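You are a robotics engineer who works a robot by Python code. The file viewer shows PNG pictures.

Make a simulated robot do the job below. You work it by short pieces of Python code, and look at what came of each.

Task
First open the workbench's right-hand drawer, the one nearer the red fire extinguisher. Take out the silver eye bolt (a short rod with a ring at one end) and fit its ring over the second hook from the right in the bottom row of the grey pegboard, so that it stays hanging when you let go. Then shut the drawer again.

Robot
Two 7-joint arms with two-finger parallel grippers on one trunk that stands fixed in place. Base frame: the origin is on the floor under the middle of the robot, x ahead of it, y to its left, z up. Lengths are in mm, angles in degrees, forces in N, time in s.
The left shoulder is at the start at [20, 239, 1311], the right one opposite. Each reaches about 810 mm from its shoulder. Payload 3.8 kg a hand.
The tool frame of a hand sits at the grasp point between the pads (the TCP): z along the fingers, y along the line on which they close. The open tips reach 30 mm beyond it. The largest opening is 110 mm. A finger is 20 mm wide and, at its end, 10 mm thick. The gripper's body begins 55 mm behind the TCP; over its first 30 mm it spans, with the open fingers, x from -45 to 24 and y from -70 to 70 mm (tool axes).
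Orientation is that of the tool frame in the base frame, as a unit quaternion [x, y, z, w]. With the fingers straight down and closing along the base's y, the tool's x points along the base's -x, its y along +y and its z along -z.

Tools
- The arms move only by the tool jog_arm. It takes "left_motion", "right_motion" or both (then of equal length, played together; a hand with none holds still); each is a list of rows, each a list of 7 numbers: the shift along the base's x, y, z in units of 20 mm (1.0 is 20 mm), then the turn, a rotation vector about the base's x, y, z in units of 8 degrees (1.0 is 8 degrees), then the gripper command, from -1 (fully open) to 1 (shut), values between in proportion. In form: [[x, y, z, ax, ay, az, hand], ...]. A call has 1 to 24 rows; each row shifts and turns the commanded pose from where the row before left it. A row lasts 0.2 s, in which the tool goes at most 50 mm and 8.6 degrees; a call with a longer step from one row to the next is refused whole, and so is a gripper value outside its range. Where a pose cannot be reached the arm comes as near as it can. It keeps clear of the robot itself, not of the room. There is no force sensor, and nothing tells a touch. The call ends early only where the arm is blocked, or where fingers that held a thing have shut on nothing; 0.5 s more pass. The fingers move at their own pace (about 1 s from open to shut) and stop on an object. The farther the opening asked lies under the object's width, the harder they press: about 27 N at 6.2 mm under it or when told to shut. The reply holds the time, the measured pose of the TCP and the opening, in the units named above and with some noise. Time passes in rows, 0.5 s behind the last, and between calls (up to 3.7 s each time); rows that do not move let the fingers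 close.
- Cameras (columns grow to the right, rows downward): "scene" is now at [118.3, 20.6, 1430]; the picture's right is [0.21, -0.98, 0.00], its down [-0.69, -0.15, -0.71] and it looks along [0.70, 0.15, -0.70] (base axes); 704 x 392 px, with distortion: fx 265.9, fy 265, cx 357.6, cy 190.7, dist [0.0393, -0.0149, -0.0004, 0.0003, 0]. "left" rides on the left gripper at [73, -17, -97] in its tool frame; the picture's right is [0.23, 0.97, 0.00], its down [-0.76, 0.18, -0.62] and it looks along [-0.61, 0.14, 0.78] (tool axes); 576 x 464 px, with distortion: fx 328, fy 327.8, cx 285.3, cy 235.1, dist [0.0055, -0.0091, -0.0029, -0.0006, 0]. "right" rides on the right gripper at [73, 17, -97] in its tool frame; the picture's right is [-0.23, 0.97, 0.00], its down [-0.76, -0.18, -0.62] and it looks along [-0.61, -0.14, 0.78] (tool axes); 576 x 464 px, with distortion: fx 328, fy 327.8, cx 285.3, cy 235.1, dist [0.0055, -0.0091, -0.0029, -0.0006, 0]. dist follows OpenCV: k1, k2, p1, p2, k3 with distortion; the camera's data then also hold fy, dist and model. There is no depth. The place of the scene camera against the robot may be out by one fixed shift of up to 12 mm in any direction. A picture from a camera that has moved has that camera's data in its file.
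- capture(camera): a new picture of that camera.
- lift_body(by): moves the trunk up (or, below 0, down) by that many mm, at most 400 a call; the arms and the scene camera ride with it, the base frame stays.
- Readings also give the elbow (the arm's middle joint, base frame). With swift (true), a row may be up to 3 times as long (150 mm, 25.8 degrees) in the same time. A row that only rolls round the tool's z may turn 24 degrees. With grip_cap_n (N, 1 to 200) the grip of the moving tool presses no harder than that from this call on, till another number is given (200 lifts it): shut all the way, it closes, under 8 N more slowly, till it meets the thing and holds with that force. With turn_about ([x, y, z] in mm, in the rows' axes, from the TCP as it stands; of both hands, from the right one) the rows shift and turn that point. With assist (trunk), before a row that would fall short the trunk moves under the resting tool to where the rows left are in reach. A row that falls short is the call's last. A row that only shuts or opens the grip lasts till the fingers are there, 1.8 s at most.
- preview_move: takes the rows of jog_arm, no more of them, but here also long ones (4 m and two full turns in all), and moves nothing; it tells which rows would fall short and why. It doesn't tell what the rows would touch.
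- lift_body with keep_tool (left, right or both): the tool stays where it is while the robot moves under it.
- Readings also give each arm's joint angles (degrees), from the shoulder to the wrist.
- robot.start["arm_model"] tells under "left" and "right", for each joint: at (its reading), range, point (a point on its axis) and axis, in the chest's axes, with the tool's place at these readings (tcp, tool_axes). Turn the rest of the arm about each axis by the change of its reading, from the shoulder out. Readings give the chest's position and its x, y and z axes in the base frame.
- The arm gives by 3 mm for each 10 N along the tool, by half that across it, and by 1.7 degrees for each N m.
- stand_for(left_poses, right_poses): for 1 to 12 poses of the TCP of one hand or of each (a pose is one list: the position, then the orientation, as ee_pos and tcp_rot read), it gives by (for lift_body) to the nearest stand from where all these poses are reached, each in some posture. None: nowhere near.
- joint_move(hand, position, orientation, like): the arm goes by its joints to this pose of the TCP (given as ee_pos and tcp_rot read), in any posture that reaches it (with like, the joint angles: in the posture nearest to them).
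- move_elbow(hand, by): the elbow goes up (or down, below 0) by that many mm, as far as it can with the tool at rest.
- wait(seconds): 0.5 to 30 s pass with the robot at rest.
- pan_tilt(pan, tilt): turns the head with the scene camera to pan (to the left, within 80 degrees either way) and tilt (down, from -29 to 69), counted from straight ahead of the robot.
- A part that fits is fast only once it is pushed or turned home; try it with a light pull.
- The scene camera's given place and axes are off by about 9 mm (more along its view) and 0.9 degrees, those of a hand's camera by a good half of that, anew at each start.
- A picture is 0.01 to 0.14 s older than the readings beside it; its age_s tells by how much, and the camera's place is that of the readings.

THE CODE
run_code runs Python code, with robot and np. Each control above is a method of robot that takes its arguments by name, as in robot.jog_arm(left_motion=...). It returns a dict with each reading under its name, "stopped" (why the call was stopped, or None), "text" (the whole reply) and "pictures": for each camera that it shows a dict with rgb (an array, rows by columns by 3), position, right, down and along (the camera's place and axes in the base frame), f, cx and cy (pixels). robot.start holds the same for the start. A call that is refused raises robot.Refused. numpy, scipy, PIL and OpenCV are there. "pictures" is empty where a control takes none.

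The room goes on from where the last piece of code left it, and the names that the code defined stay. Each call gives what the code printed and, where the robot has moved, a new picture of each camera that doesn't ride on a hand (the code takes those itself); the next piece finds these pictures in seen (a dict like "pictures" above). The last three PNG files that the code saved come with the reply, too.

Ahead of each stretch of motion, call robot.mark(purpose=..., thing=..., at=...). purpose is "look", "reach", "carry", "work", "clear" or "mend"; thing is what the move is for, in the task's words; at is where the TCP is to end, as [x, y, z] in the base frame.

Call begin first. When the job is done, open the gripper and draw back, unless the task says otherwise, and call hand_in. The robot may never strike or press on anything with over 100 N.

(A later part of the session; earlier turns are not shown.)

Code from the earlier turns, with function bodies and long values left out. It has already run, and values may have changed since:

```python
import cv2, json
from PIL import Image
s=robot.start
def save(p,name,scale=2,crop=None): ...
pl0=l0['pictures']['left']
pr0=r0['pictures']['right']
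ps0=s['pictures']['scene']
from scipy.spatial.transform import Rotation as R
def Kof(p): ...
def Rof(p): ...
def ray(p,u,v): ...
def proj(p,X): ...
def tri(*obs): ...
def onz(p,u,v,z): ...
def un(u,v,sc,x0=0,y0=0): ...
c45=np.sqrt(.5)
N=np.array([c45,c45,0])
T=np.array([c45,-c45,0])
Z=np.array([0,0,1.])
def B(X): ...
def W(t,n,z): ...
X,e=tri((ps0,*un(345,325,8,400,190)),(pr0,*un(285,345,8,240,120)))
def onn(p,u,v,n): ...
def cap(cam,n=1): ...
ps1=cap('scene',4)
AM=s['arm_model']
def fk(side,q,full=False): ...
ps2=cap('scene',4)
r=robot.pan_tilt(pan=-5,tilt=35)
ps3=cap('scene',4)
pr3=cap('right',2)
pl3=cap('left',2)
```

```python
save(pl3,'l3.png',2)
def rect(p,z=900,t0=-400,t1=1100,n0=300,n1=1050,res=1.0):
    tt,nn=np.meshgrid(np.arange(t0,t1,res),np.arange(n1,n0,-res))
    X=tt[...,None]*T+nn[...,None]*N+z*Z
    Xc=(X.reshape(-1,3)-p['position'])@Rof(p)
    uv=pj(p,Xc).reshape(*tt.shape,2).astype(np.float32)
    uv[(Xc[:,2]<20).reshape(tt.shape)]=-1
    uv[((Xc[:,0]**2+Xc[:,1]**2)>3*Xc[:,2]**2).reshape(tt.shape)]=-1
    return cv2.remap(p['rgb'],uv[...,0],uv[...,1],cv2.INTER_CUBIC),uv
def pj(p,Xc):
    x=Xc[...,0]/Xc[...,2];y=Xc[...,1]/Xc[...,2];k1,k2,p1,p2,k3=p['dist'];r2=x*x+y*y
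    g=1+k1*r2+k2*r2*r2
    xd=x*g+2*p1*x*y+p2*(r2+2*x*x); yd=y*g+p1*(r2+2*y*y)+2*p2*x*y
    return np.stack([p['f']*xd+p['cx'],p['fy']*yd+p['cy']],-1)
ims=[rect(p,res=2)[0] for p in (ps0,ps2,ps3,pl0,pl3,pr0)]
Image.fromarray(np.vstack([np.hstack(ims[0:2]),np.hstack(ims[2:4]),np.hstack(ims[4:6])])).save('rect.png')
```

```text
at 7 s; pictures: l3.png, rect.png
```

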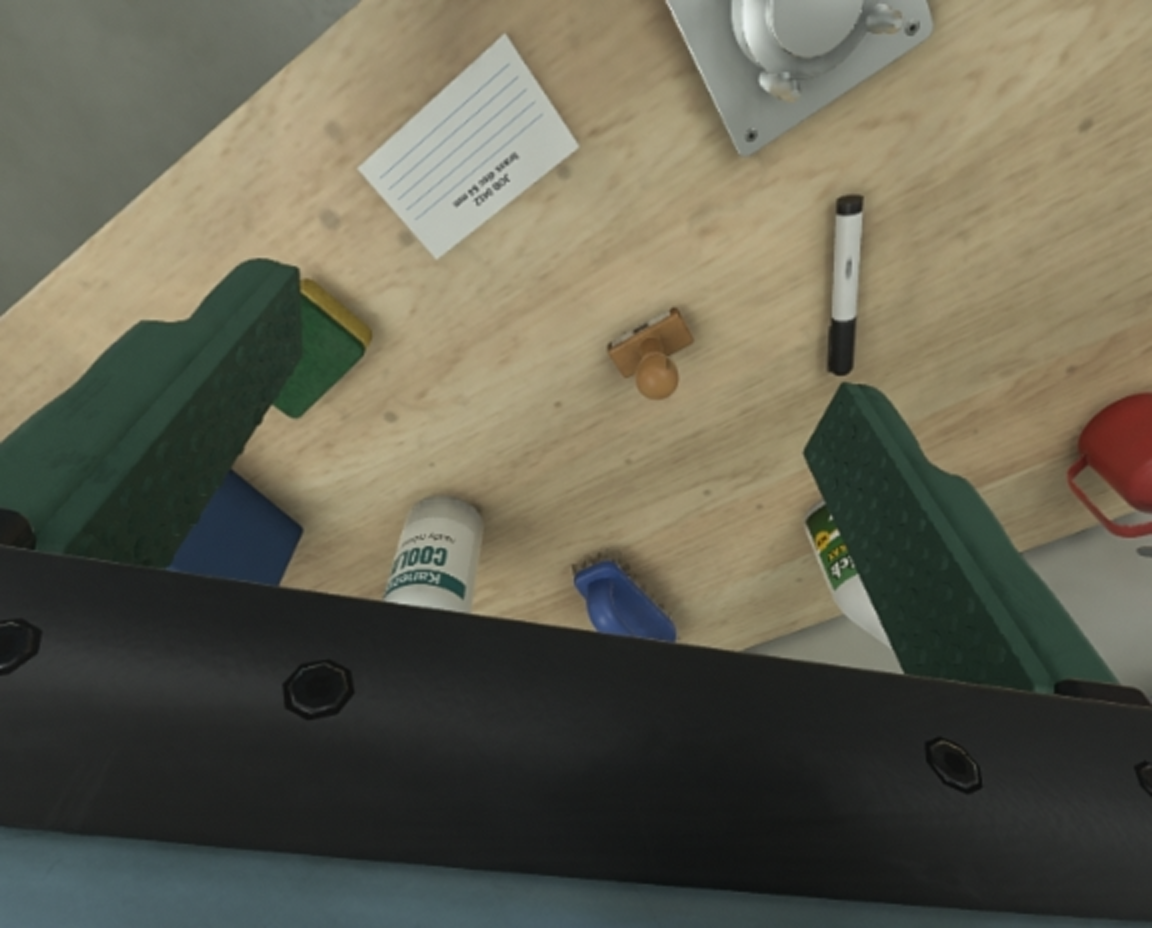

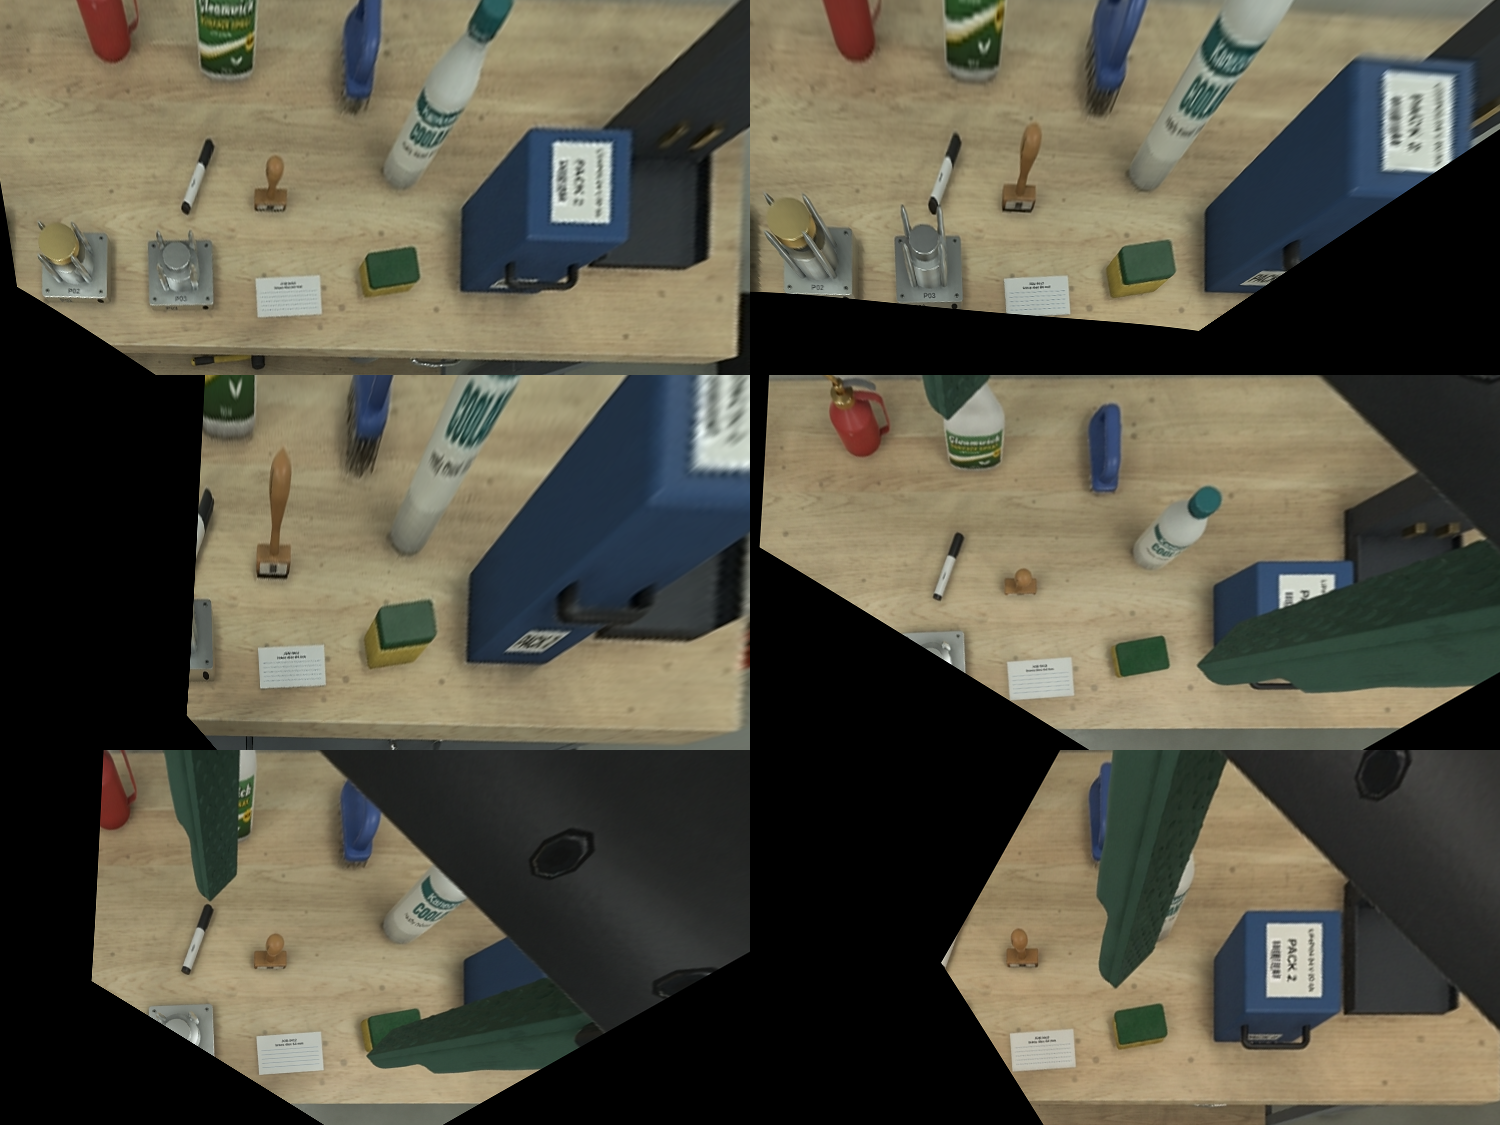

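```python
from scipy.optimize import least_squares
views={'s0':('scene',ps0),'s1':('scene',ps1),'s2':('scene',ps2),'s3':('scene',ps3),'l0':('left',pl0),'l3':('left',pl3),'r0':('right',pr0),'r3':('right',pr3)}
CAL={'scene':np.zeros(6),'left':np.zeros(6),'right':np.zeros(6),'shift':np.zeros(3)}
def cor(p,cam,cal=None):
    cal=cal or CAL; c=cal[cam]; Rm=Rof(p); U,_,Vt=np.linalg.svd(Rm); Rm=U@Vt
    q=dict(p); q['position']=np.array(p['position'])+Rm@c[:3]+(cal['shift'] if cam=='scene' else 0)
    R2=Rm@R.from_rotvec(np.radians(c[3:])).as_matrix()
    q['right'],q['down'],q['along']=R2.T; return q
def prep(p,z):
    im,uv=rect(p,z=z); f=im.astype(np.float32)
    hsv=cv2.cvtColor(im,cv2.COLOR_RGB2HSV)
    m=(hsv[...,0]>10)&(hsv[...,0]<28)&(hsv[...,1]>40)&(hsv[...,1]<125)&(hsv[...,2]>100)
    g=f.mean(2); g=cv2.GaussianBlur(g,(0,0),1.8)-cv2.GaussianBlur(g,(0,0),7)
    m=cv2.erode(m.astype(np.uint8),np.ones((13,13)))>0; m[1050-365:]=False
    return g,m,uv
def matches(z,S=26):
    pre={k:prep(cor(p,c),z) for k,(c,p) in views.items()}
    H=28; out=[]
    keys=list(views)
    for a in ('l0','s0','r0','l3'):
      for b in keys:
        if a==b: continue
        ga,ma,ua=pre[a];gb,mb,ub=pre[b]
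        for y in range(H+S,750-H-S,30):
          for x in range(H+S,1500-H-S,40):
            if ma[y-H:y+H,x-H:x+H].mean()<.995 or mb[y-H:y+H,x-H:x+H].mean()<.95: continue
            cc=cv2.matchTemplate(gb[y-H-S:y+H+S,x-H-S:x+H+S],ga[y-H:y+H,x-H:x+H],cv2.TM_CCOEFF_NORMED)
            j,i=np.unravel_index(cc.argmax(),cc.shape)
            if cc[j,i]<.75 or min(i,j)<1 or max(i,j)>2*S-1: continue
            dx=.5*(cc[j,i-1]-cc[j,i+1])/(cc[j,i-1]-2*cc[j,i]+cc[j,i+1]);dy=.5*(cc[j-1,i]-cc[j+1,i])/(cc[j-1,i]-2*cc[j,i]+cc[j+1,i])
            xb=x+i-S+dx;yb=y+j-S+dy
            uvb=[cv2.getRectSubPix(np.ascontiguousarray(ub[int(yb)-2:int(yb)+3,int(xb)-2:int(xb)+3,c]),(1,1),(float(xb-int(xb)+2),float(yb-int(yb)+2)))[0,0] for c in (0,1)]
            out.append((a,b,ua[y,x].astype(float),np.array(uvb,float)))
    return out
M=matches(900); print(len(M))
from collections import Counter; print(Counter((a,b) for a,b,_,_ in M))
def nrm(p,uv): 
    n=cv2.undistortPoints(np.array(uv,float).reshape(-1,1,2),Kof(p),np.array(p['dist'],float))[:,0]; return np.c_[n,np.ones(len(n))]
def group(M):
    G={}
    for a,b,ua,ub in M: G.setdefault((a,b),[]).append(np.r_[ua,ub])
    return {k:(nrm(views[k[0]][1],np.array(v)[:,:2]),np.array(v)[:,2:]) for k,v in G.items()}
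G=group(M)
def unpack(x): return {'scene':x[0:6],'left':x[6:12],'right':x[12:18],'shift':x[18:21]}
sig=np.r_[5,5,8,.6,.6,.6, 3,3,4,.35,.35,.35, 3,3,4,.35,.35,.35, 5,5,5]
def res_bench(x):
    cal=unpack(x); z=x[21]; V={k:cor(p,c,cal) for k,(c,p) in views.items()}; out=[]
    for (a,b),(na,ub) in G.items():
        d=na@Rof(V[a]).T;o=V[a]['position'];X=o+d*((z-o[2])/d[:,2])[:,None]
        out.append((pj(V[b],(X-V[b]['position'])@Rof(V[b]))-ub).ravel()/.7)
    return np.concatenate(out)
f=lambda x: np.r_[res_bench(x),x[:21]/sig]
sol=least_squares(f,np.r_[np.zeros(21),900],loss='soft_l1'); print(unpack(sol.x),sol.x[21],np.median(abs(res_bench(sol.x)))*.7)
```

```text
1651
Counter({('s0', 's2'): 124, ('l0', 'l3'): 102, ('l3', 'l0'): 102, ('s0', 's1'): 99, ('s0', 'l0'): 92, ('s0', 's3'): 90, ('l0', 's0'): 89, ('s0', 'r0'): 87, ('r0', 's0'): 87, ('l0', 's1'): 75, ('s0', 'l3'): 75, ('l3', 's0'): 73, ('l0', 'r0'): 71, ('r0', 'l0'): 71, ('r0', 's3'): 55, ('l3', 'r0'): 51, ('r0', 'l3'): 48, ('l3', 's2'): 48, ('l0', 's2'): 45, ('l3', 's1'): 42, ('r0', 's2'): 30, ('r0', 's1'): 25, ('s0', 'r3'): 16, ('r0', 'r3'): 15, ('l0', 's3'): 14, ('l3', 's3'): 11, ('l0', 'r3'): 10, ('l3', 'r3'): 4})
{'scene': array([ 1.79, -4.45, -6.  , -0.07,  0.24, -1.23]), 'left': array([-1.78,  1.85,  1.73,  0.02,  0.13,  0.35]), 'right': array([  1.  ,  -0.48, -10.52,   0.12,  -0.1 ,  -0.05]), 'shift': array([-2.05, -0.05, -4.92])} 904.9406402058618 0.08934157222344653
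at 7 s; pictures: none, as the robot has not moved
```

```python
CAL=unpack(sol.x)
def tool(r,side): return np.array(r[side+'_ee_pos']),R.from_quat(r[side+'_tcp_rot']).as_matrix()
for side,p in (('left',pl0),('right',pr0)):
    o,Rt=tool(s,side)
    P=np.array([[10,-55,30],[-10,-55,30],[10,55,30],[-10,55,30]])@Rt.T+o
    print(side,(proj(p,P)+.5)*2,(proj(cor(p,side),P)+.5)*2,sep='\n')
o,Rt=tool(s,'left');P=np.array([[10,-55,30],[-10,-55,30],[10,55,30],[-10,55,30],[10,-65,30],[-10,-65,30],[10,65,30]])@Rt.T+o
print((proj(cor(ps1,'scene'),P)+.5)*2.5)
def rectn(p,n,t0=-550,t1=450,z0=1050,z1=1750,res=1.0):
    tt,zz=np.meshgrid(np.arange(t0,t1,res),np.arange(z1,z0,-res))
    X=tt[...,None]*T+n*N+zz[...,None]*Z
    Xc=(X.reshape(-1,3)-p['position'])@Rof(p)
    uv=pj(p,Xc).reshape(*tt.shape,2).astype(np.float32)
    return cv2.remap(p['rgb'],uv[...,0],uv[...,1],cv2.INTER_CUBIC),uv
V={k:cor(p,c) for k,(c,p) in views.items()}
X,e=tri((V['s0'],*un(731,167,2.5)),(V['s1'],*un(1087,645,2.5)),(V['l0'],*un(609,620,2)),(V['s2'],*un(1102,458,2.5)),(V['s3'],*un(408,84,2.5)));print(B(X),e)
X,e=tri((V['s1'],*un(439,658,2.5)),(V['s2'],*un(418,451,2.5)));print(B(X),e)
X,e=tri((V['s1'],*un(688,434,2.5)),(V['s2'],*un(680,208,2.5)));print(B(X),e)
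X,e=tri((V['s0'],*un(1427,370,2.5)),(V['r0'],*un(376,603,2)),(V['s3'],*un(1218,250,2.5)));print(B(X),e)
for k,uv,sc in [('l0',(0,346),2),('l0',(410,0),2),('l3',(0,316),2),('l3',(360,0),2)]: print(B(onz(V[k],*un(*uv,sc),sol.x[21])))
save(ps3,'s3c.png',12,(345,160,415,215));save(pr3,'r3c.png',12,(250,195,310,255))
```

```text
left
[[316.94 274.83]
 [317.97 360.55]
 [819.22 382.88]
 [781.63 451.95]]
[[319.51 264.52]
 [320.61 352.36]
 [827.78 372.27]
 [789.44 442.99]]
right
[[321.63 390.96]
 [359.47 459.94]
 [827.07 285.09]
 [825.88 370.54]]
[[335.57 399.53]
 [370.01 463.67]
 [804.83 302.68]
 [805.56 381.  ]]
[[1093.45  291.08]
 [1112.47  295.24]
 [ 891.38  301.64]
 [ 915.07  304.66]
 [1117.08  289.78]
 [1135.31  294.08]
 [ 876.97  302.35]]
[ 397.81 1022.21 1086.35] [1.2, 1.0, 1.7, 2.0, 0.5]
[-497.23 1019.97 1088.  ] [0.1, 0.1]
[-165.08 1016.33 1394.55] [0.3, 0.3]
[1089.49  343.58  905.88] [0.6, 1.7, 1.1]
[885.19 343.78 904.94]
[209.62 345.33 904.94]
[551.02 345.37 904.94]
[179.03 346.04 904.94]
at 7 s; pictures: s3c.png, r3c.png
```

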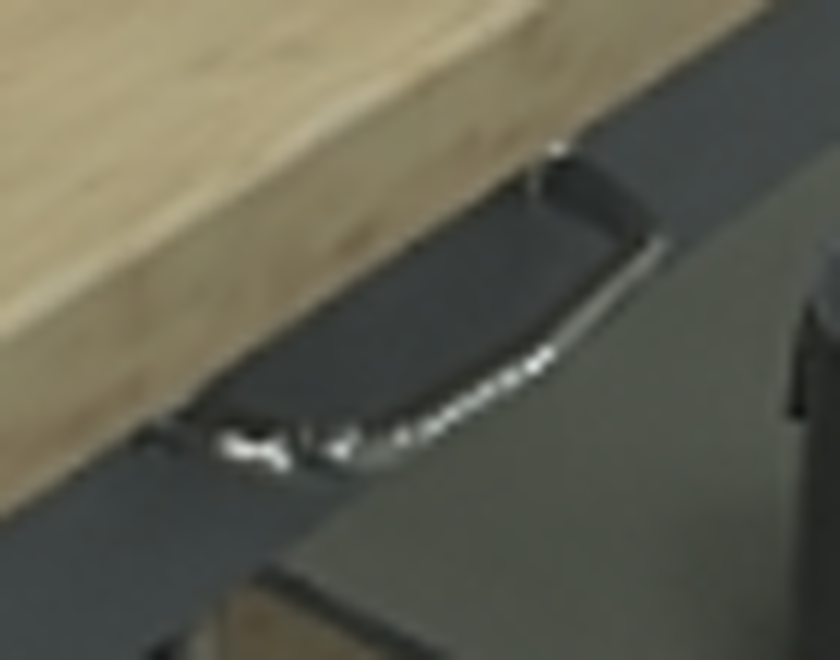

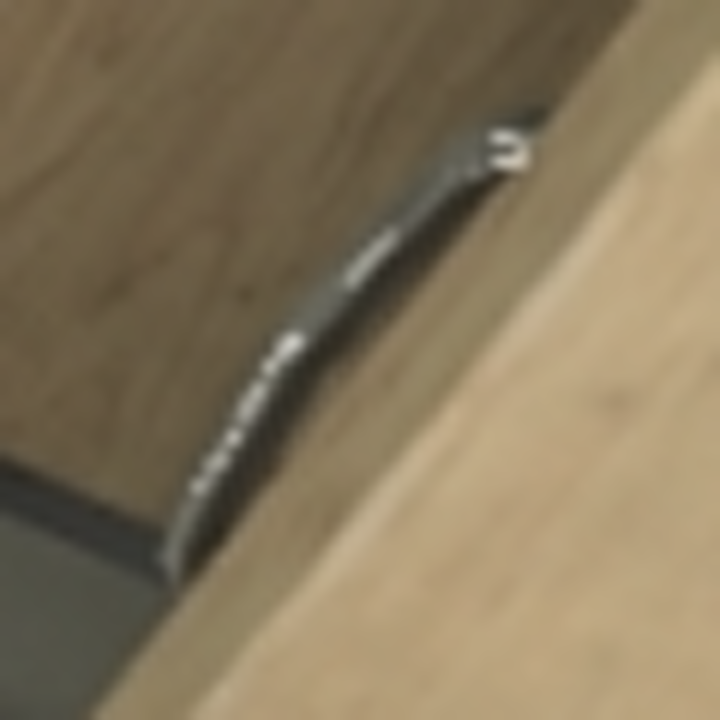

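```python
fing={'left':(pl0,[(299,268),(301,350),(843,384),(804,453)]),'right':(pr0,[(319,399),(356,461),(820,294),(819,372)])}
def res_f(x):
    cal=unpack(x); w,yy,zz=x[22:25]; out=[]
    for side,(p,uv) in fing.items():
        o,Rt=tool(s,side);P=np.array([[w,-yy,zz],[-w,-yy,zz],[w,yy,zz],[-w,yy,zz]])@Rt.T+o
        out.append((proj(cor(p,side,cal),P)-np.array([un(*a,2) for a in uv])).ravel()/1.5)
    o,Rt=tool(s,'left');P=np.array([[0,-yy-4,zz],[0,yy+4,zz]])@Rt.T+o
    out.append((proj(cor(ps1,'scene',cal),P)-np.array([un(1117,277,2.5),un(895,291,2.5)])).ravel()/1.)
    return np.r_[np.concatenate(out),(w-10)/1.5,(yy-55)/.5,(zz-30)/1.5]
f=lambda x: np.r_[res_bench(x)*.6,res_f(x),x[:21]/sig]
sol=least_squares(f,np.r_[sol.x[:22],10,55,30],loss='soft_l1',f_scale=2); print(unpack(sol.x),sol.x[21:],np.median(abs(res_bench(sol.x)))*.7,res_f(sol.x))
CAL=unpack(sol.x); ZB=sol.x[21]
V={k:cor(p,c) for k,(c,p) in views.items()}
X,e=tri((V['s0'],*un(731,167,2.5)),(V['s1'],*un(1087,645,2.5)),(V['l0'],*un(609,620,2)),(V['s2'],*un(1102,458,2.5)),(V['s3'],*un(408,84,2.5)));print(B(X),e)
X,e=tri((V['s1'],*un(439,658,2.5)),(V['s2'],*un(418,451,2.5)));print(B(X),e)
X,e=tri((V['s0'],*un(1427,370,2.5)),(V['r0'],*un(376,603,2)),(V['s3'],*un(1218,250,2.5)));print(B(X),e)
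for k,uv,sc in [('l0',(0,346),2),('l0',(410,0),2),('l3',(0,316),2),('l3',(360,0),2)]: print(B(onz(V[k],*un(*uv,sc),ZB)))
h3=[(160,425),(250,445),(350,450),(440,405),(540,345),(645,235),(560,175)]
hr=[(510,148),(450,190),(380,260),(300,350),(240,440),(185,550)]
h0=[(237,355),(280,348),(340,322),(390,295),(445,245)]
for z in (780,800,820):
    print(z)
    print(B([onz(V['s3'],*un(*a,12,345,160),z) for a in h3])[:,:2].round().tolist())
    print(B([onz(V['r3'],*un(*a,12,250,195),z) for a in hr])[:,:2].round().tolist())
    print(B([onz(V['s0'],*un(*a,8,400,190),z) for a in h0])[:,:2].round().tolist())
for n in (360,370,380): print(n,B([onn(V['s3'],*un(*a,2.5),n) for a in [(497,826),(1118,372),(460,848)]]).round().tolist())
print(B(onn(V['s3'],*un(466,775,2.5),345)))
```

```text
{'scene': array([ 1.49, -4.49, -5.88, -0.07,  0.23, -1.24]), 'left': array([-1.89,  0.4 ,  7.11,  0.01,  0.14,  0.32]), 'right': array([ 1.42, -0.07, -4.92,  0.22, -0.06, -0.1 ]), 'shift': array([ 0.33, -0.12, -9.95])} [899.9    9.3   56.3   29.17] 0.09160562467795332 [ 0.52 -0.65  0.72  0.52 -0.04 -1.14  0.19 -1.54  0.09  0.67 -0.81  0.67 -0.36  1.39 -0.18  0.93 -0.91  0.08 -0.64  0.18 -0.47  2.59 -0.55]
[ 399.1  1024.31 1081.38] [1.3, 1.1, 1.7, 2.0, 0.5]
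[-495.98 1021.61 1082.95] [0.0, 0.0]
[1090.2   345.78  901.17] [0.8, 1.9, 1.2]
[887.   346.05 899.9 ]
[211.19 347.32 899.9 ]
[552.59 347.46 899.9 ]
[180.48 347.98 899.9 ]
780
[[505.0, 419.0], [512.0, 401.0], [525.0, 384.0], [550.0, 380.0], [582.0, 377.0], [634.0, 385.0], [642.0, 414.0]]
[[515.0, 377.0], [527.0, 373.0], [545.0, 371.0], [569.0, 369.0], [591.0, 370.0], [617.0, 374.0]]
[[516.0, 379.0], [532.0, 373.0], [560.0, 370.0], [586.0, 370.0], [623.0, 376.0]]
800
[[484.0, 401.0], [491.0, 384.0], [502.0, 369.0], [526.0, 365.0], [556.0, 362.0], [606.0, 369.0], [614.0, 397.0]]
[[504.0, 370.0], [516.0, 366.0], [533.0, 364.0], [556.0, 362.0], [577.0, 363.0], [603.0, 367.0]]
[[502.0, 371.0], [518.0, 365.0], [545.0, 362.0], [570.0, 361.0], [605.0, 368.0]]
820
[[463.0, 384.0], [469.0, 367.0], [480.0, 353.0], [503.0, 349.0], [531.0, 347.0], [578.0, 353.0], [585.0, 379.0]]
[[493.0, 362.0], [504.0, 359.0], [521.0, 356.0], [543.0, 355.0], [563.0, 356.0], [588.0, 360.0]]
[[488.0, 362.0], [503.0, 356.0], [530.0, 354.0], [554.0, 353.0], [588.0, 359.0]]
360 [[108.0, 360.0, 800.0], [870.0, 360.0, 794.0], [90.0, 360.0, 803.0]]
370 [[108.0, 370.0, 787.0], [898.0, 370.0, 780.0], [90.0, 370.0, 790.0]]
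380 [[108.0, 380.0, 774.0], [926.0, 380.0, 767.0], [90.0, 380.0, 778.0]]
[107.01 345.   865.19]
at 7 s; pictures: none, as the robot has not moved
```

```python
LIM={sd:np.array(AM[sd]['range']) for sd in AM}
def ik(side,pos,Rt,q0,cz,wq=0.02,margin=3):
    pos=np.array(pos)-np.array([0,0,cz]); q0=np.array(q0,float)
    lo,hi=LIM[side][:,0]+margin,LIM[side][:,1]-margin
    def f(q):
        p,Rm=fk(side,q); return np.r_[p-pos,np.degrees(R.from_matrix(Rm@Rt.T).as_rotvec())*3,(q-q0)*wq]
    so=least_squares(f,np.clip(q0,lo+.1,hi-.1),bounds=(lo,hi)); return so.x,np.linalg.norm(so.fun[:6])
def frame(z,x):
    z=np.array(z,float);z/=np.linalg.norm(z);x=np.array(x,float);x=x-z*(x@z);x/=np.linalg.norm(x);return np.array([x,np.cross(z,x),z]).T
st=r
for sg in (1,-1):
    Rt=frame(N,sg*T)
    for q0 in ([30,30,0,80,0,0,0],st['right_joint angles']):
        for n in (280,355,120):
            q,e=ik('right',W(552,n,800),Rt,q0,1030); print(sg,n,q.round(),round(e,1),(fk('right',q,True)[2][3]+[0,0,1030]).round())
    print(np.degrees((R.from_matrix(Rt)*R.from_quat(st['right_tcp_rot']).inv()).as_rotvec()))
```

```text
1 280 [ 34.  42. -45.  85. -29.  18. -10.] 0.0 [ 179. -441.  833.]
1 355 [ 44.  31. -50.  71. -31.  19. -10.] 0.0 [ 232. -386.  835.]
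1 120 [  2.  58. -17. 100. -21.  28. -15.] 0.0 [  54. -508.  853.]
1 280 [ 102.   44. -129.   88. -161.   -6. -169.] 114.1 [ 268. -445. 1063.]
1 355 [  96.   31. -125.   73. -161.   -9. -169.] 103.2 [ 308. -386. 1043.]
1 120 [ 116.   69. -144.  105. -161.  -15. -169.] 136.6 [ 150. -533. 1067.]
[ -41.82 -100.95  100.75]
-1 280 [ 21.   8.   7.  85.  83. -54.  21.] 0.0 [ 163. -285.  743.]
-1 355 [ 31.  -1.   8.  71.  76. -53.  14.] 0.0 [ 212. -237.  769.]
-1 120 [  3.  19.  20. 100.  97. -63.  22.] 0.0 [  64. -352.  730.]
-1 280 [  77.   49. -112.   85. -107.  -33.  -82.] 0.0 [ 245. -463.  965.]
-1 355 [  77.   36. -112.   71. -105.  -32.  -78.] 0.1 [ 288. -405.  955.]
-1 120 [   3.   19.   20.  100.  -83.   63. -158.] 0.0 [  64. -351.  730.]
[ 84.82 -35.13 -35.2 ]
at 7 s; pictures: none, as the robot has not moved
```

```python
from scipy.spatial.transform import Slerp
from scipy.interpolate import PchipInterpolator
def gcmd(op): return float(np.clip(1-2*op/110.,-1,1))
CMD={sd:[*tool(st,sd),-1.0] for sd in ('left','right')}
def path(side,wps,n,g=None,gspan=(0,1),ease=0.7):
    """wps: list of (pos,Rmat or None); smooth path from the commanded pose"""
    p0,R0,g0=CMD[side]; P=[p0];Rs=[R0]
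    for p,Rm in wps: P.append(np.array(p,float));Rs.append(Rs[-1] if Rm is None else Rm)
    P=np.array(P);RR=R.from_matrix(Rs)
    d=np.maximum(np.linalg.norm(np.diff(P,axis=0),axis=1)/50,np.degrees((RR[1:]*RR[:-1].inv()).magnitude())/8.6)+1e-6
    u=np.r_[0,np.cumsum(d)]/d.sum(); u[-1]=1
    x=np.linspace(0,1,n+1); sx=np.clip(x-ease*np.sin(2*np.pi*x)/(2*np.pi)*.6-ease*np.sin(4*np.pi*x)/(4*np.pi)*.4,0,1)
    PP=PchipInterpolator(u,B(P))(sx); PP=PP@np.array([T,N,Z]); Q=Slerp(u,RR)(sx)
    g=g0 if g is None else g
    gg=g0+(g-g0)*np.clip((x-gspan[0])/(gspan[1]-gspan[0]),0,1)
    rows=np.c_[np.diff(PP,axis=0)/20,np.degrees((Q[1:]*Q[:-1].inv()).as_rotvec())/8,gg[1:]]
    return rows.tolist(),[P[-1],Rs[-1],g]
def show(r):
    print('t',r['t'],'stopped',r['stopped'],'chest',r['chest position'])
    for sd in ('left','right'):
        o,Rt=tool(r,sd); print(sd,'B',B(o),'err',o-CMD[sd][0],np.degrees(R.from_matrix(Rt@CMD[sd][1].T).as_rotvec()),'open',r[sd+'_opening'],'q',r[sd+'_joint angles'],'elbowB',B(r[sd+'_elbow']).round())
def go(left=None,right=None,**kw):
    global st
    a={}
    if left: a['left_motion']=left[0]
    if right: a['right_motion']=right[0]
    st=robot.jog_arm(**a,**kw)
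    if left: CMD['left']=left[1]
    if right: CMD['right']=right[1]
    show(st)
    if st['stopped']: print(st['text'])
    return st
def pv(left=None,right=None):
    a={}
    if left: a['left_motion']=left[0]
    if right: a['right_motion']=right[0]
    for v in a.values():
        v=np.array(v);print('max step',np.linalg.norm(v[:,:3],axis=1).max()*20,np.linalg.norm(v[:,3:6],axis=1).max()*8)
    print(robot.preview_move(**a)['text'])
RH=frame(N,-T)
pa=path('right',[(W(552,285,800),RH)],17,gcmd(50)); pv(right=pa)
pb=path('right',[(W(552,285,800),RH),(W(552,355,800),RH),(W(552,100,800),RH)],24,gcmd(50)); pv(right=pb)
```

```text
max step 40.22205046711355 7.814118955623591
every row is in reach
max step 60.01030840533624 8.713582973575729
every row is in reach
at 7 s; pictures: scene
```

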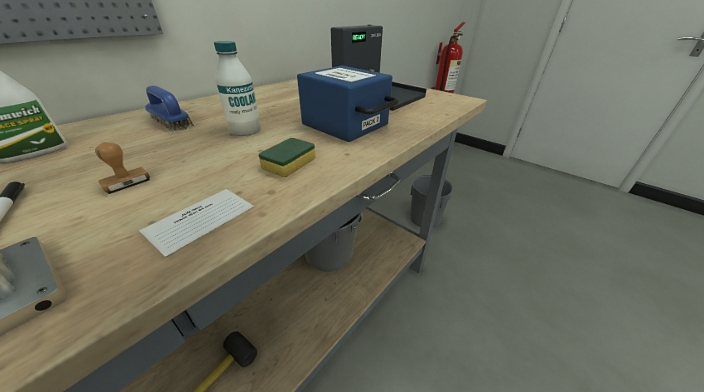

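```python
robot.mark(purpose='reach',thing='right-hand drawer handle',at=W(552,357,800).tolist())
go(right=pa)
pr4=cap('right',2);ps4=cap('scene',2);save(pr4,'r4.png',2);save(ps4,'s4.png',2.5)
```

```text
t 10.9 stopped None chest [0.2, -0.2, 1030.0]
left B [ 100.62  450.78 1277.9 ] err [ 0.   0.  -0.1] [0. 0. 0.] open 109.9 q [161.1, 18.7, -142.0, 57.4, -28.9, 115.2, -159.3] elbowB [-130.  328. 1318.]
right B [554.8  284.26 798.1 ] err [ 1.45 -2.5  -1.9 ] [0.09 0.22 0.21] open 50.1 q [28.6, 34.8, -31.1, 82.7, -54.7, 25.0, -171.8] elbowB [ 413. -164.  801.]
at 11 s; pictures: scene, r4.png, s4.png
```

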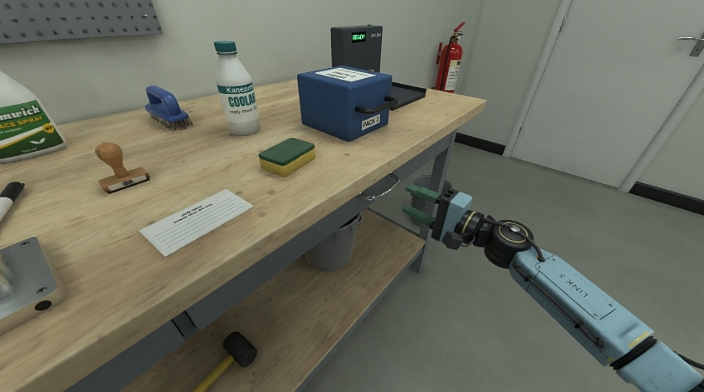

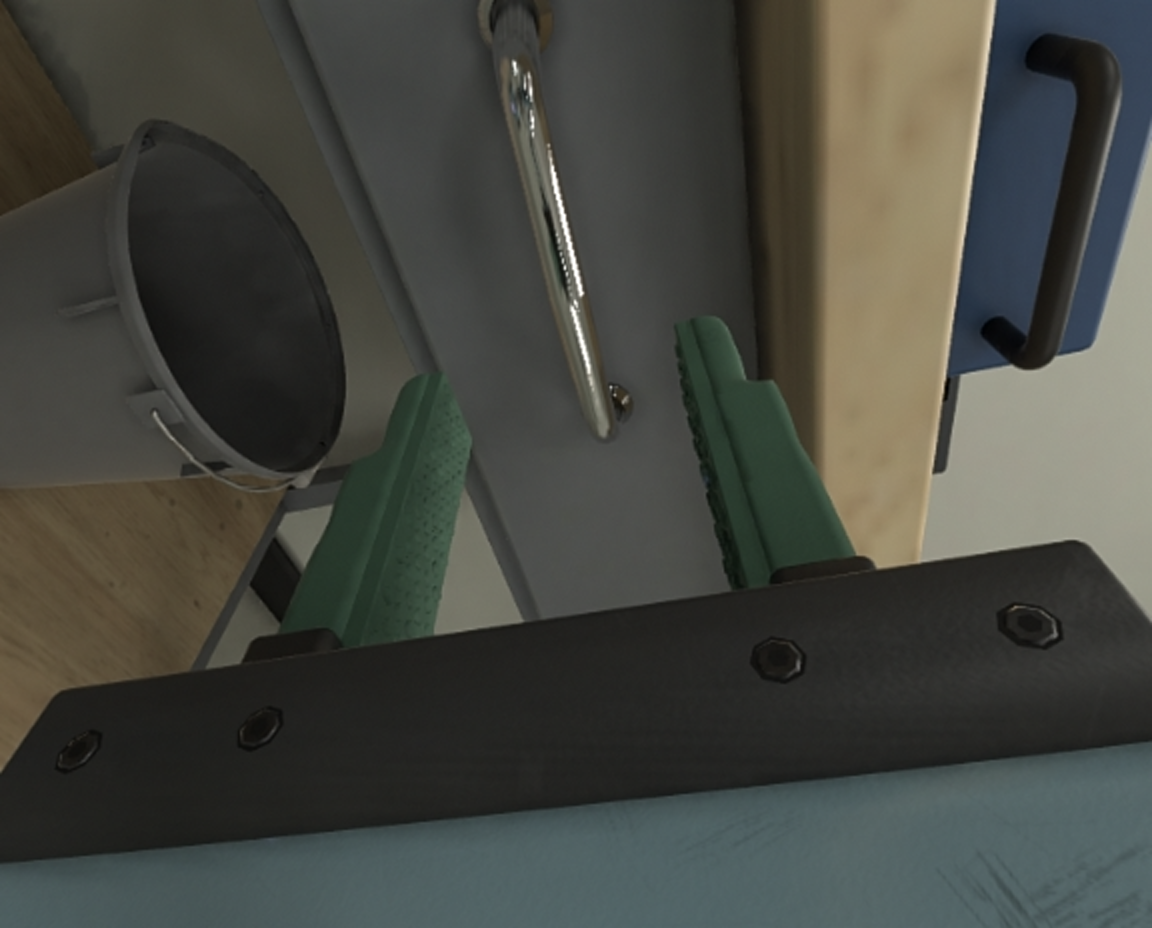

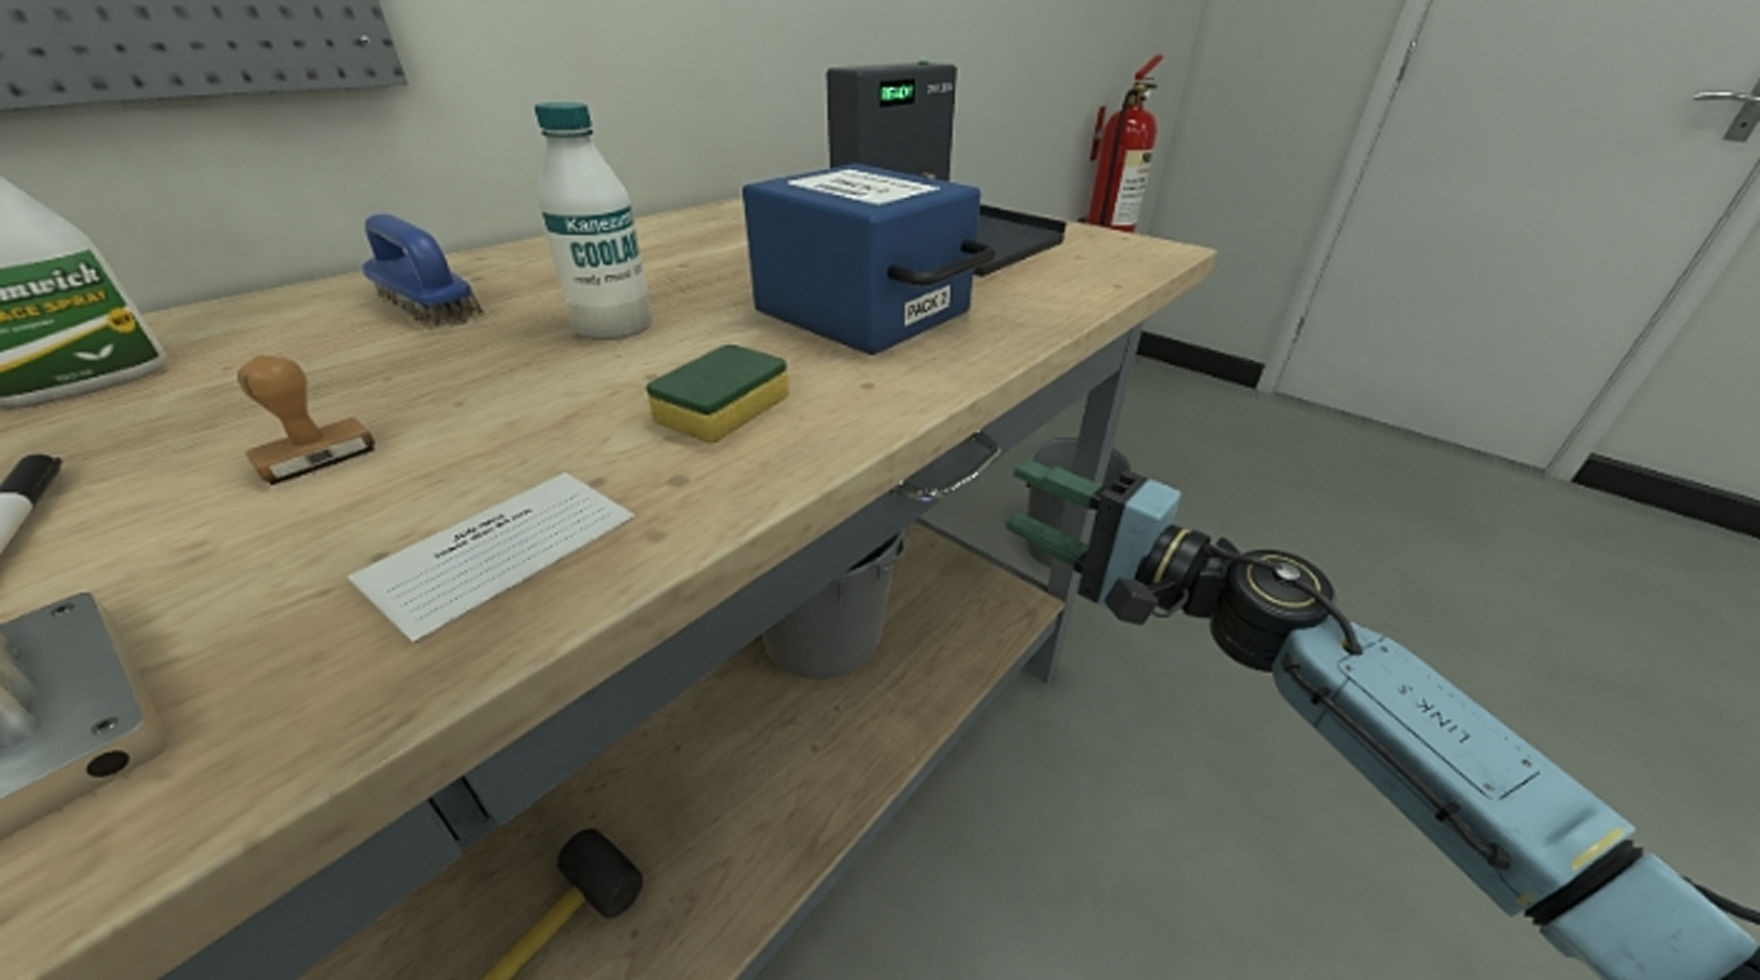

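```python
v=cor(pr4,'right');print(B(v['position']))
for a,b in [((516,12),(160,425)),((615,401),(556,172))]:
    X,e=tri((v,*un(*a,2)),(V['s3'],*un(*b,12,345,160)));print(B(X),e)
for a in [(545,200),(568,280),(585,350)]: print(B(onn(v,*un(*a,2),362)))
pb=path('right',[(W(552,356,799),RH),(W(552,150,799),RH)],24,gcmd(50)); pv(right=pb)
```

```text
[478.43 183.99 817.41]
[486.56 402.76 798.67] [0.7, 0.7]
[611.02 395.89 802.33] [0.0, 0.0]
[525.56 362.   798.68]
[547.79 362.   799.48]
[570.1  362.   799.39]
max step 24.008939285480103 0.0
every row is in reach
at 11 s; pictures: scene
```

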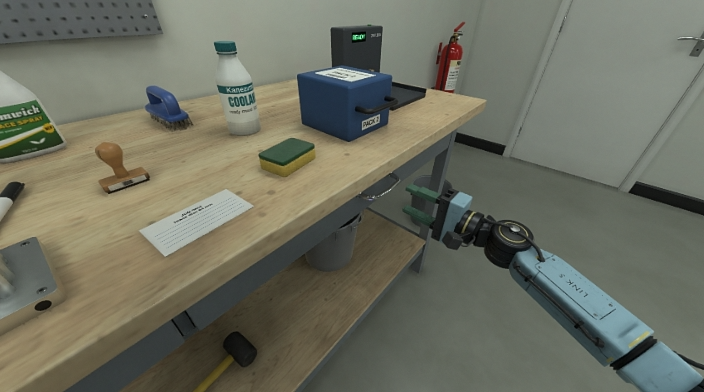

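```python
def grip(side,g):
    c=CMD[side]; return [[0,0,0,0,0,0,g]],[c[0],c[1],g]
def cat(side,*fs):
    keep=CMD[side]; rows=[]
    for f in fs:
        a=f(); rows+=a[0]; CMD[side]=a[1]
    end=CMD[side]; CMD[side]=keep; return rows,end
pa=cat('right',lambda:path('right',[(W(550,357,799.5),RH)],6),lambda:grip('right',1))
go(right=pa)
pr5=cap('right',1);save(pr5,'r5.png',1.5)
robot.mark(purpose='look',thing='right-hand drawer',at=st['right_ee_pos'])
r=robot.pan_tilt(pan=-10,tilt=62)
```

```text
t 13.1 stopped None chest [0.8, -0.5, 1031.1]
left B [ 100.62  450.78 1277.9 ] err [ 0.   0.  -0.1] [0. 0. 0.] open 109.9 q [161.1, 18.6, -142.0, 57.2, -28.9, 115.3, -159.3] elbowB [-126.  330. 1318.]
right B [550.62 359.   799.4 ] err [ 1.85  0.97 -0.1 ] [0.06 0.15 0.28] open 11.5 q [36.0, 22.1, -29.7, 70.0, -65.3, 28.0, -169.7] elbowB [401. -92. 802.]
at 14 s; pictures: scene, r5.png
```

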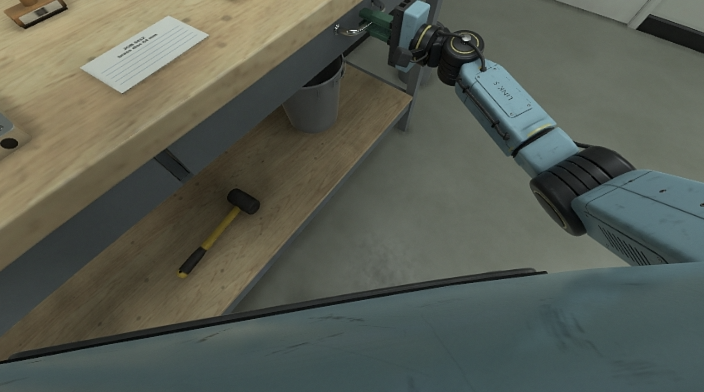

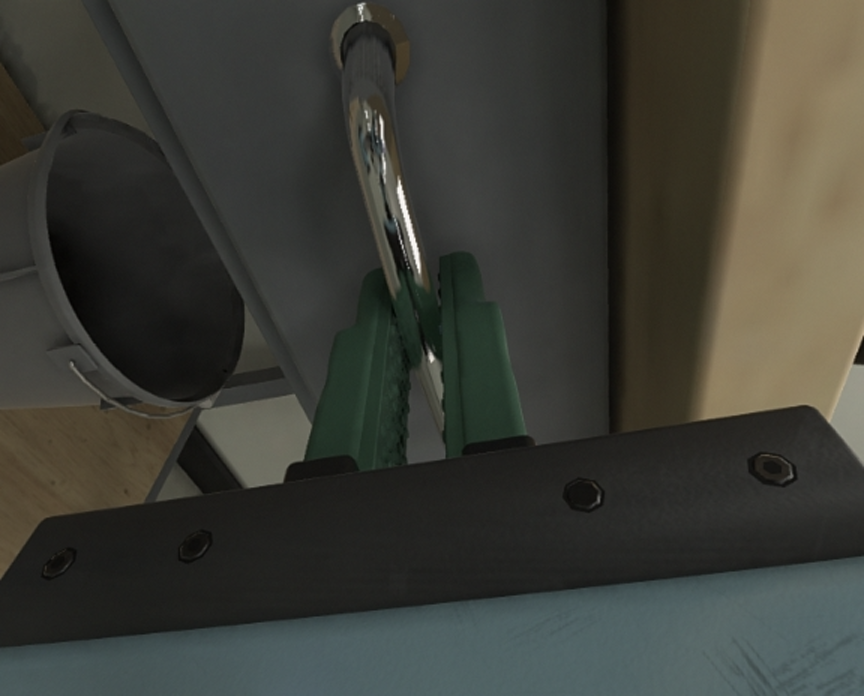

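```python
p=cor(seen['scene'],'scene');print(p['position'],[onz(p,u,v,800).round() for u,v in [(20,353),(270,305),(530,268)]])
robot.mark(purpose='work',thing='right-hand drawer',at=W(550,122,799.5).tolist())
go(right=path('right',[(W(550,122,799.5),RH)],15))
ps6=cap('scene',3);save(ps6,'s6.png',2.5);pr6=cap('right',1);save(pr6,'r6.png',1.5);pl6=cap('left',2);save(pl6,'l6.png',1.5)
```

```text
[  97.06  -15.   1119.94] [array([132., 317., 800.]), array([138.,  71., 800.]), array([ 132., -230.,  800.])]
t 17.9 stopped None chest [0.9, 0.6, 1031.0]
left B [ 101.05  450.36 1277.8 ] err [ 0.  -0.6 -0.2] [-0.11 -0.    0.  ] open 109.9 q [161.1, 18.6, -141.9, 57.3, -28.9, 115.2, -159.3] elbowB [-129.  331. 1321.]
right B [550.77 124.1  797.4 ] err [ 2.02  0.94 -2.1 ] [-0.19  0.17  0.03] open 11.5 q [-1.3, 38.4, 2.8, 100.3, -61.1, 41.5, -166.9] elbowB [ 342. -279.  777.]
at 18 s; pictures: scene, s6.png, r6.png, l6.png
```

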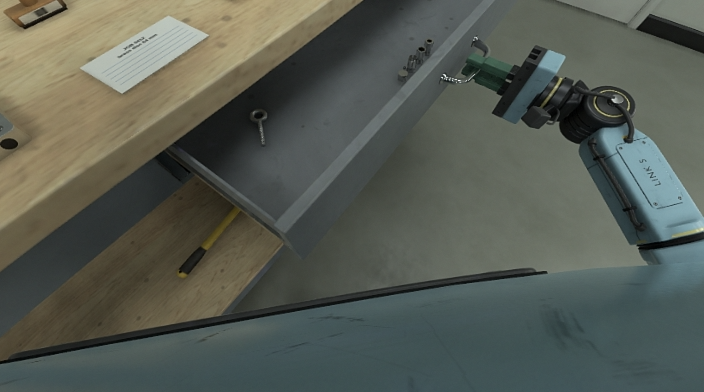

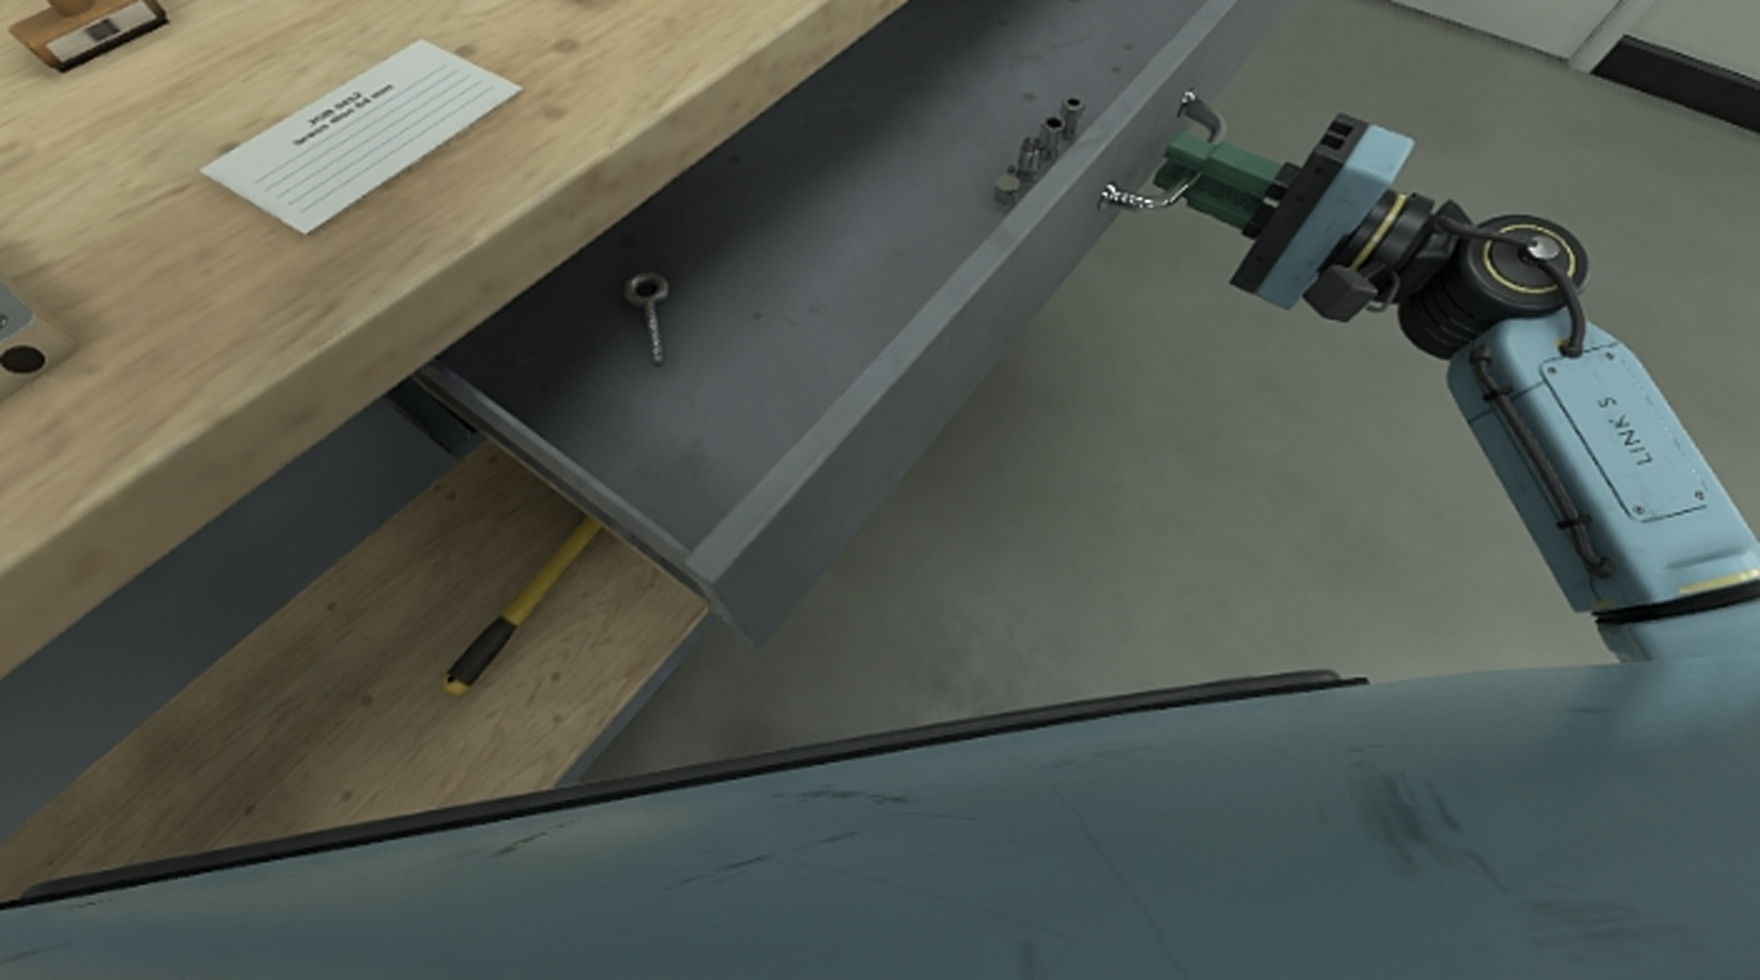

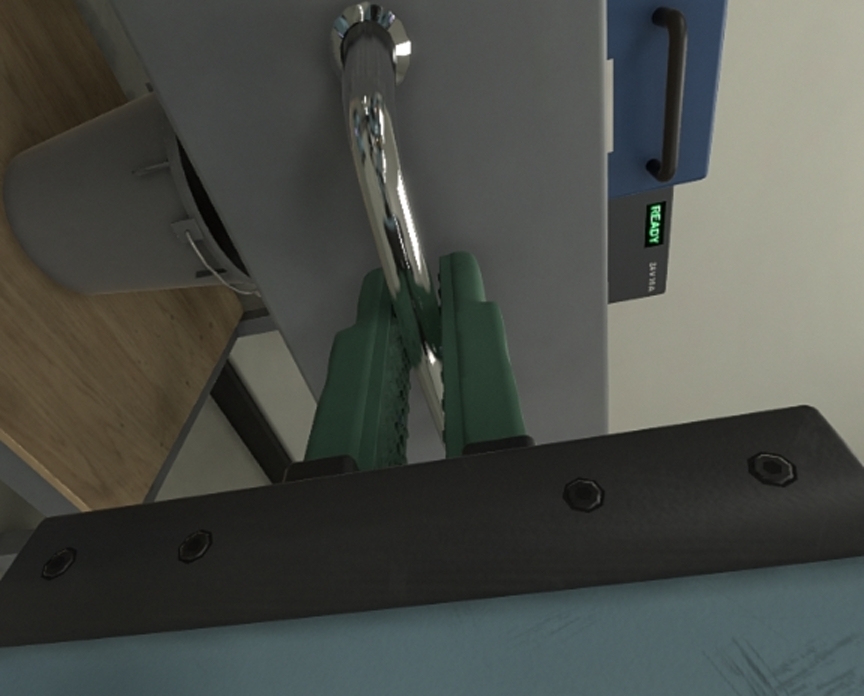

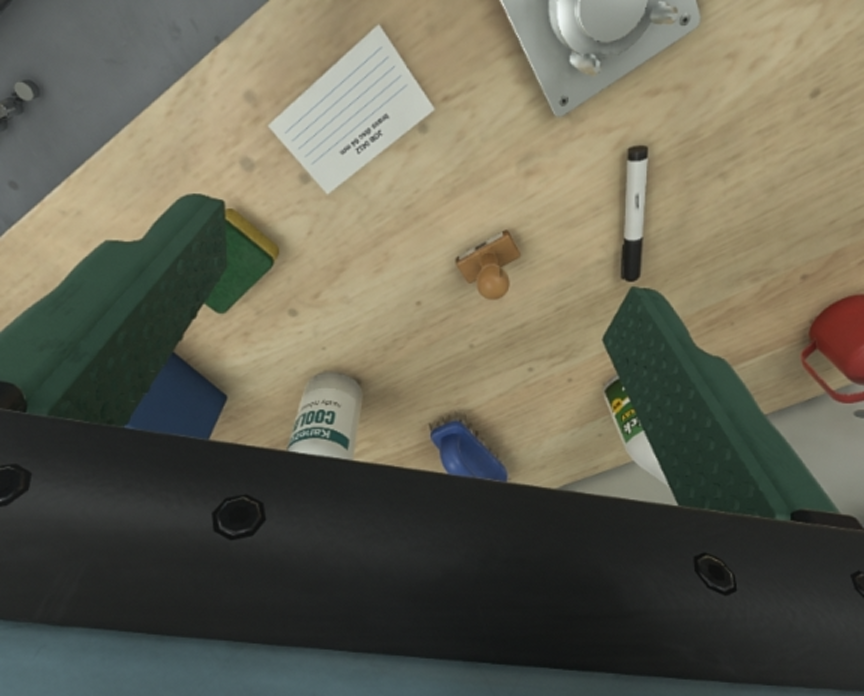

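```python
v=cor(ps6,'scene');vl=cor(pl6,'left')
save(ps6,'s6c.png',14,(235,100,290,155))
X,e=tri((v,*un(1029,97,2.5)),(vl,*un(14,185,1.5)));print('floor spot',B(X),e)
X,e=tri((v,*un(1006,184,2.5)),(vl,*un(24,90,1.5)));print(B(X),e)
for z in (755,765,775):
    print(z,B([onz(v,*un(*a,2.5),z) for a in [(647,290),(658,364),(625,292),(669,288)]]).round(1).tolist())
print('front',B([onn(v,*un(*a,2.5),165) for a in [(711,582),(762,648),(1236,0)]]))
print('inner',B([onz(v,*un(*a,2.5),855) for a in [(688,562),(1205,0)]]))
print('side',B([onz(v,*un(*a,2.5),835) for a in [(440,358),(690,550)]]))
```

```text
floor spot [632.6  304.07 743.56] [0.2, 0.2]
[505.21 251.76 758.78] [0.6, 0.6]
755 [[256.6, 401.5, 755.0], [214.1, 347.8, 755.0], [245.8, 412.4, 755.0], [267.4, 390.4, 755.0]]
765 [[251.7, 392.1, 765.0], [210.4, 339.9, 765.0], [241.3, 402.7, 765.0], [262.3, 381.3, 765.0]]
775 [[246.9, 382.7, 775.0], [206.7, 332.0, 775.0], [236.7, 393.0, 775.0], [257.1, 372.2, 775.0]]
front [[108.86 165.   867.95]
 [110.95 165.   752.67]
 [627.65 165.   866.21]]
inner [[111.15 184.26 855.  ]
 [638.77 187.47 855.  ]]
side [[120.12 376.45 835.  ]
 [118.24 197.1  835.  ]]
at 18 s; pictures: s6c.png
```

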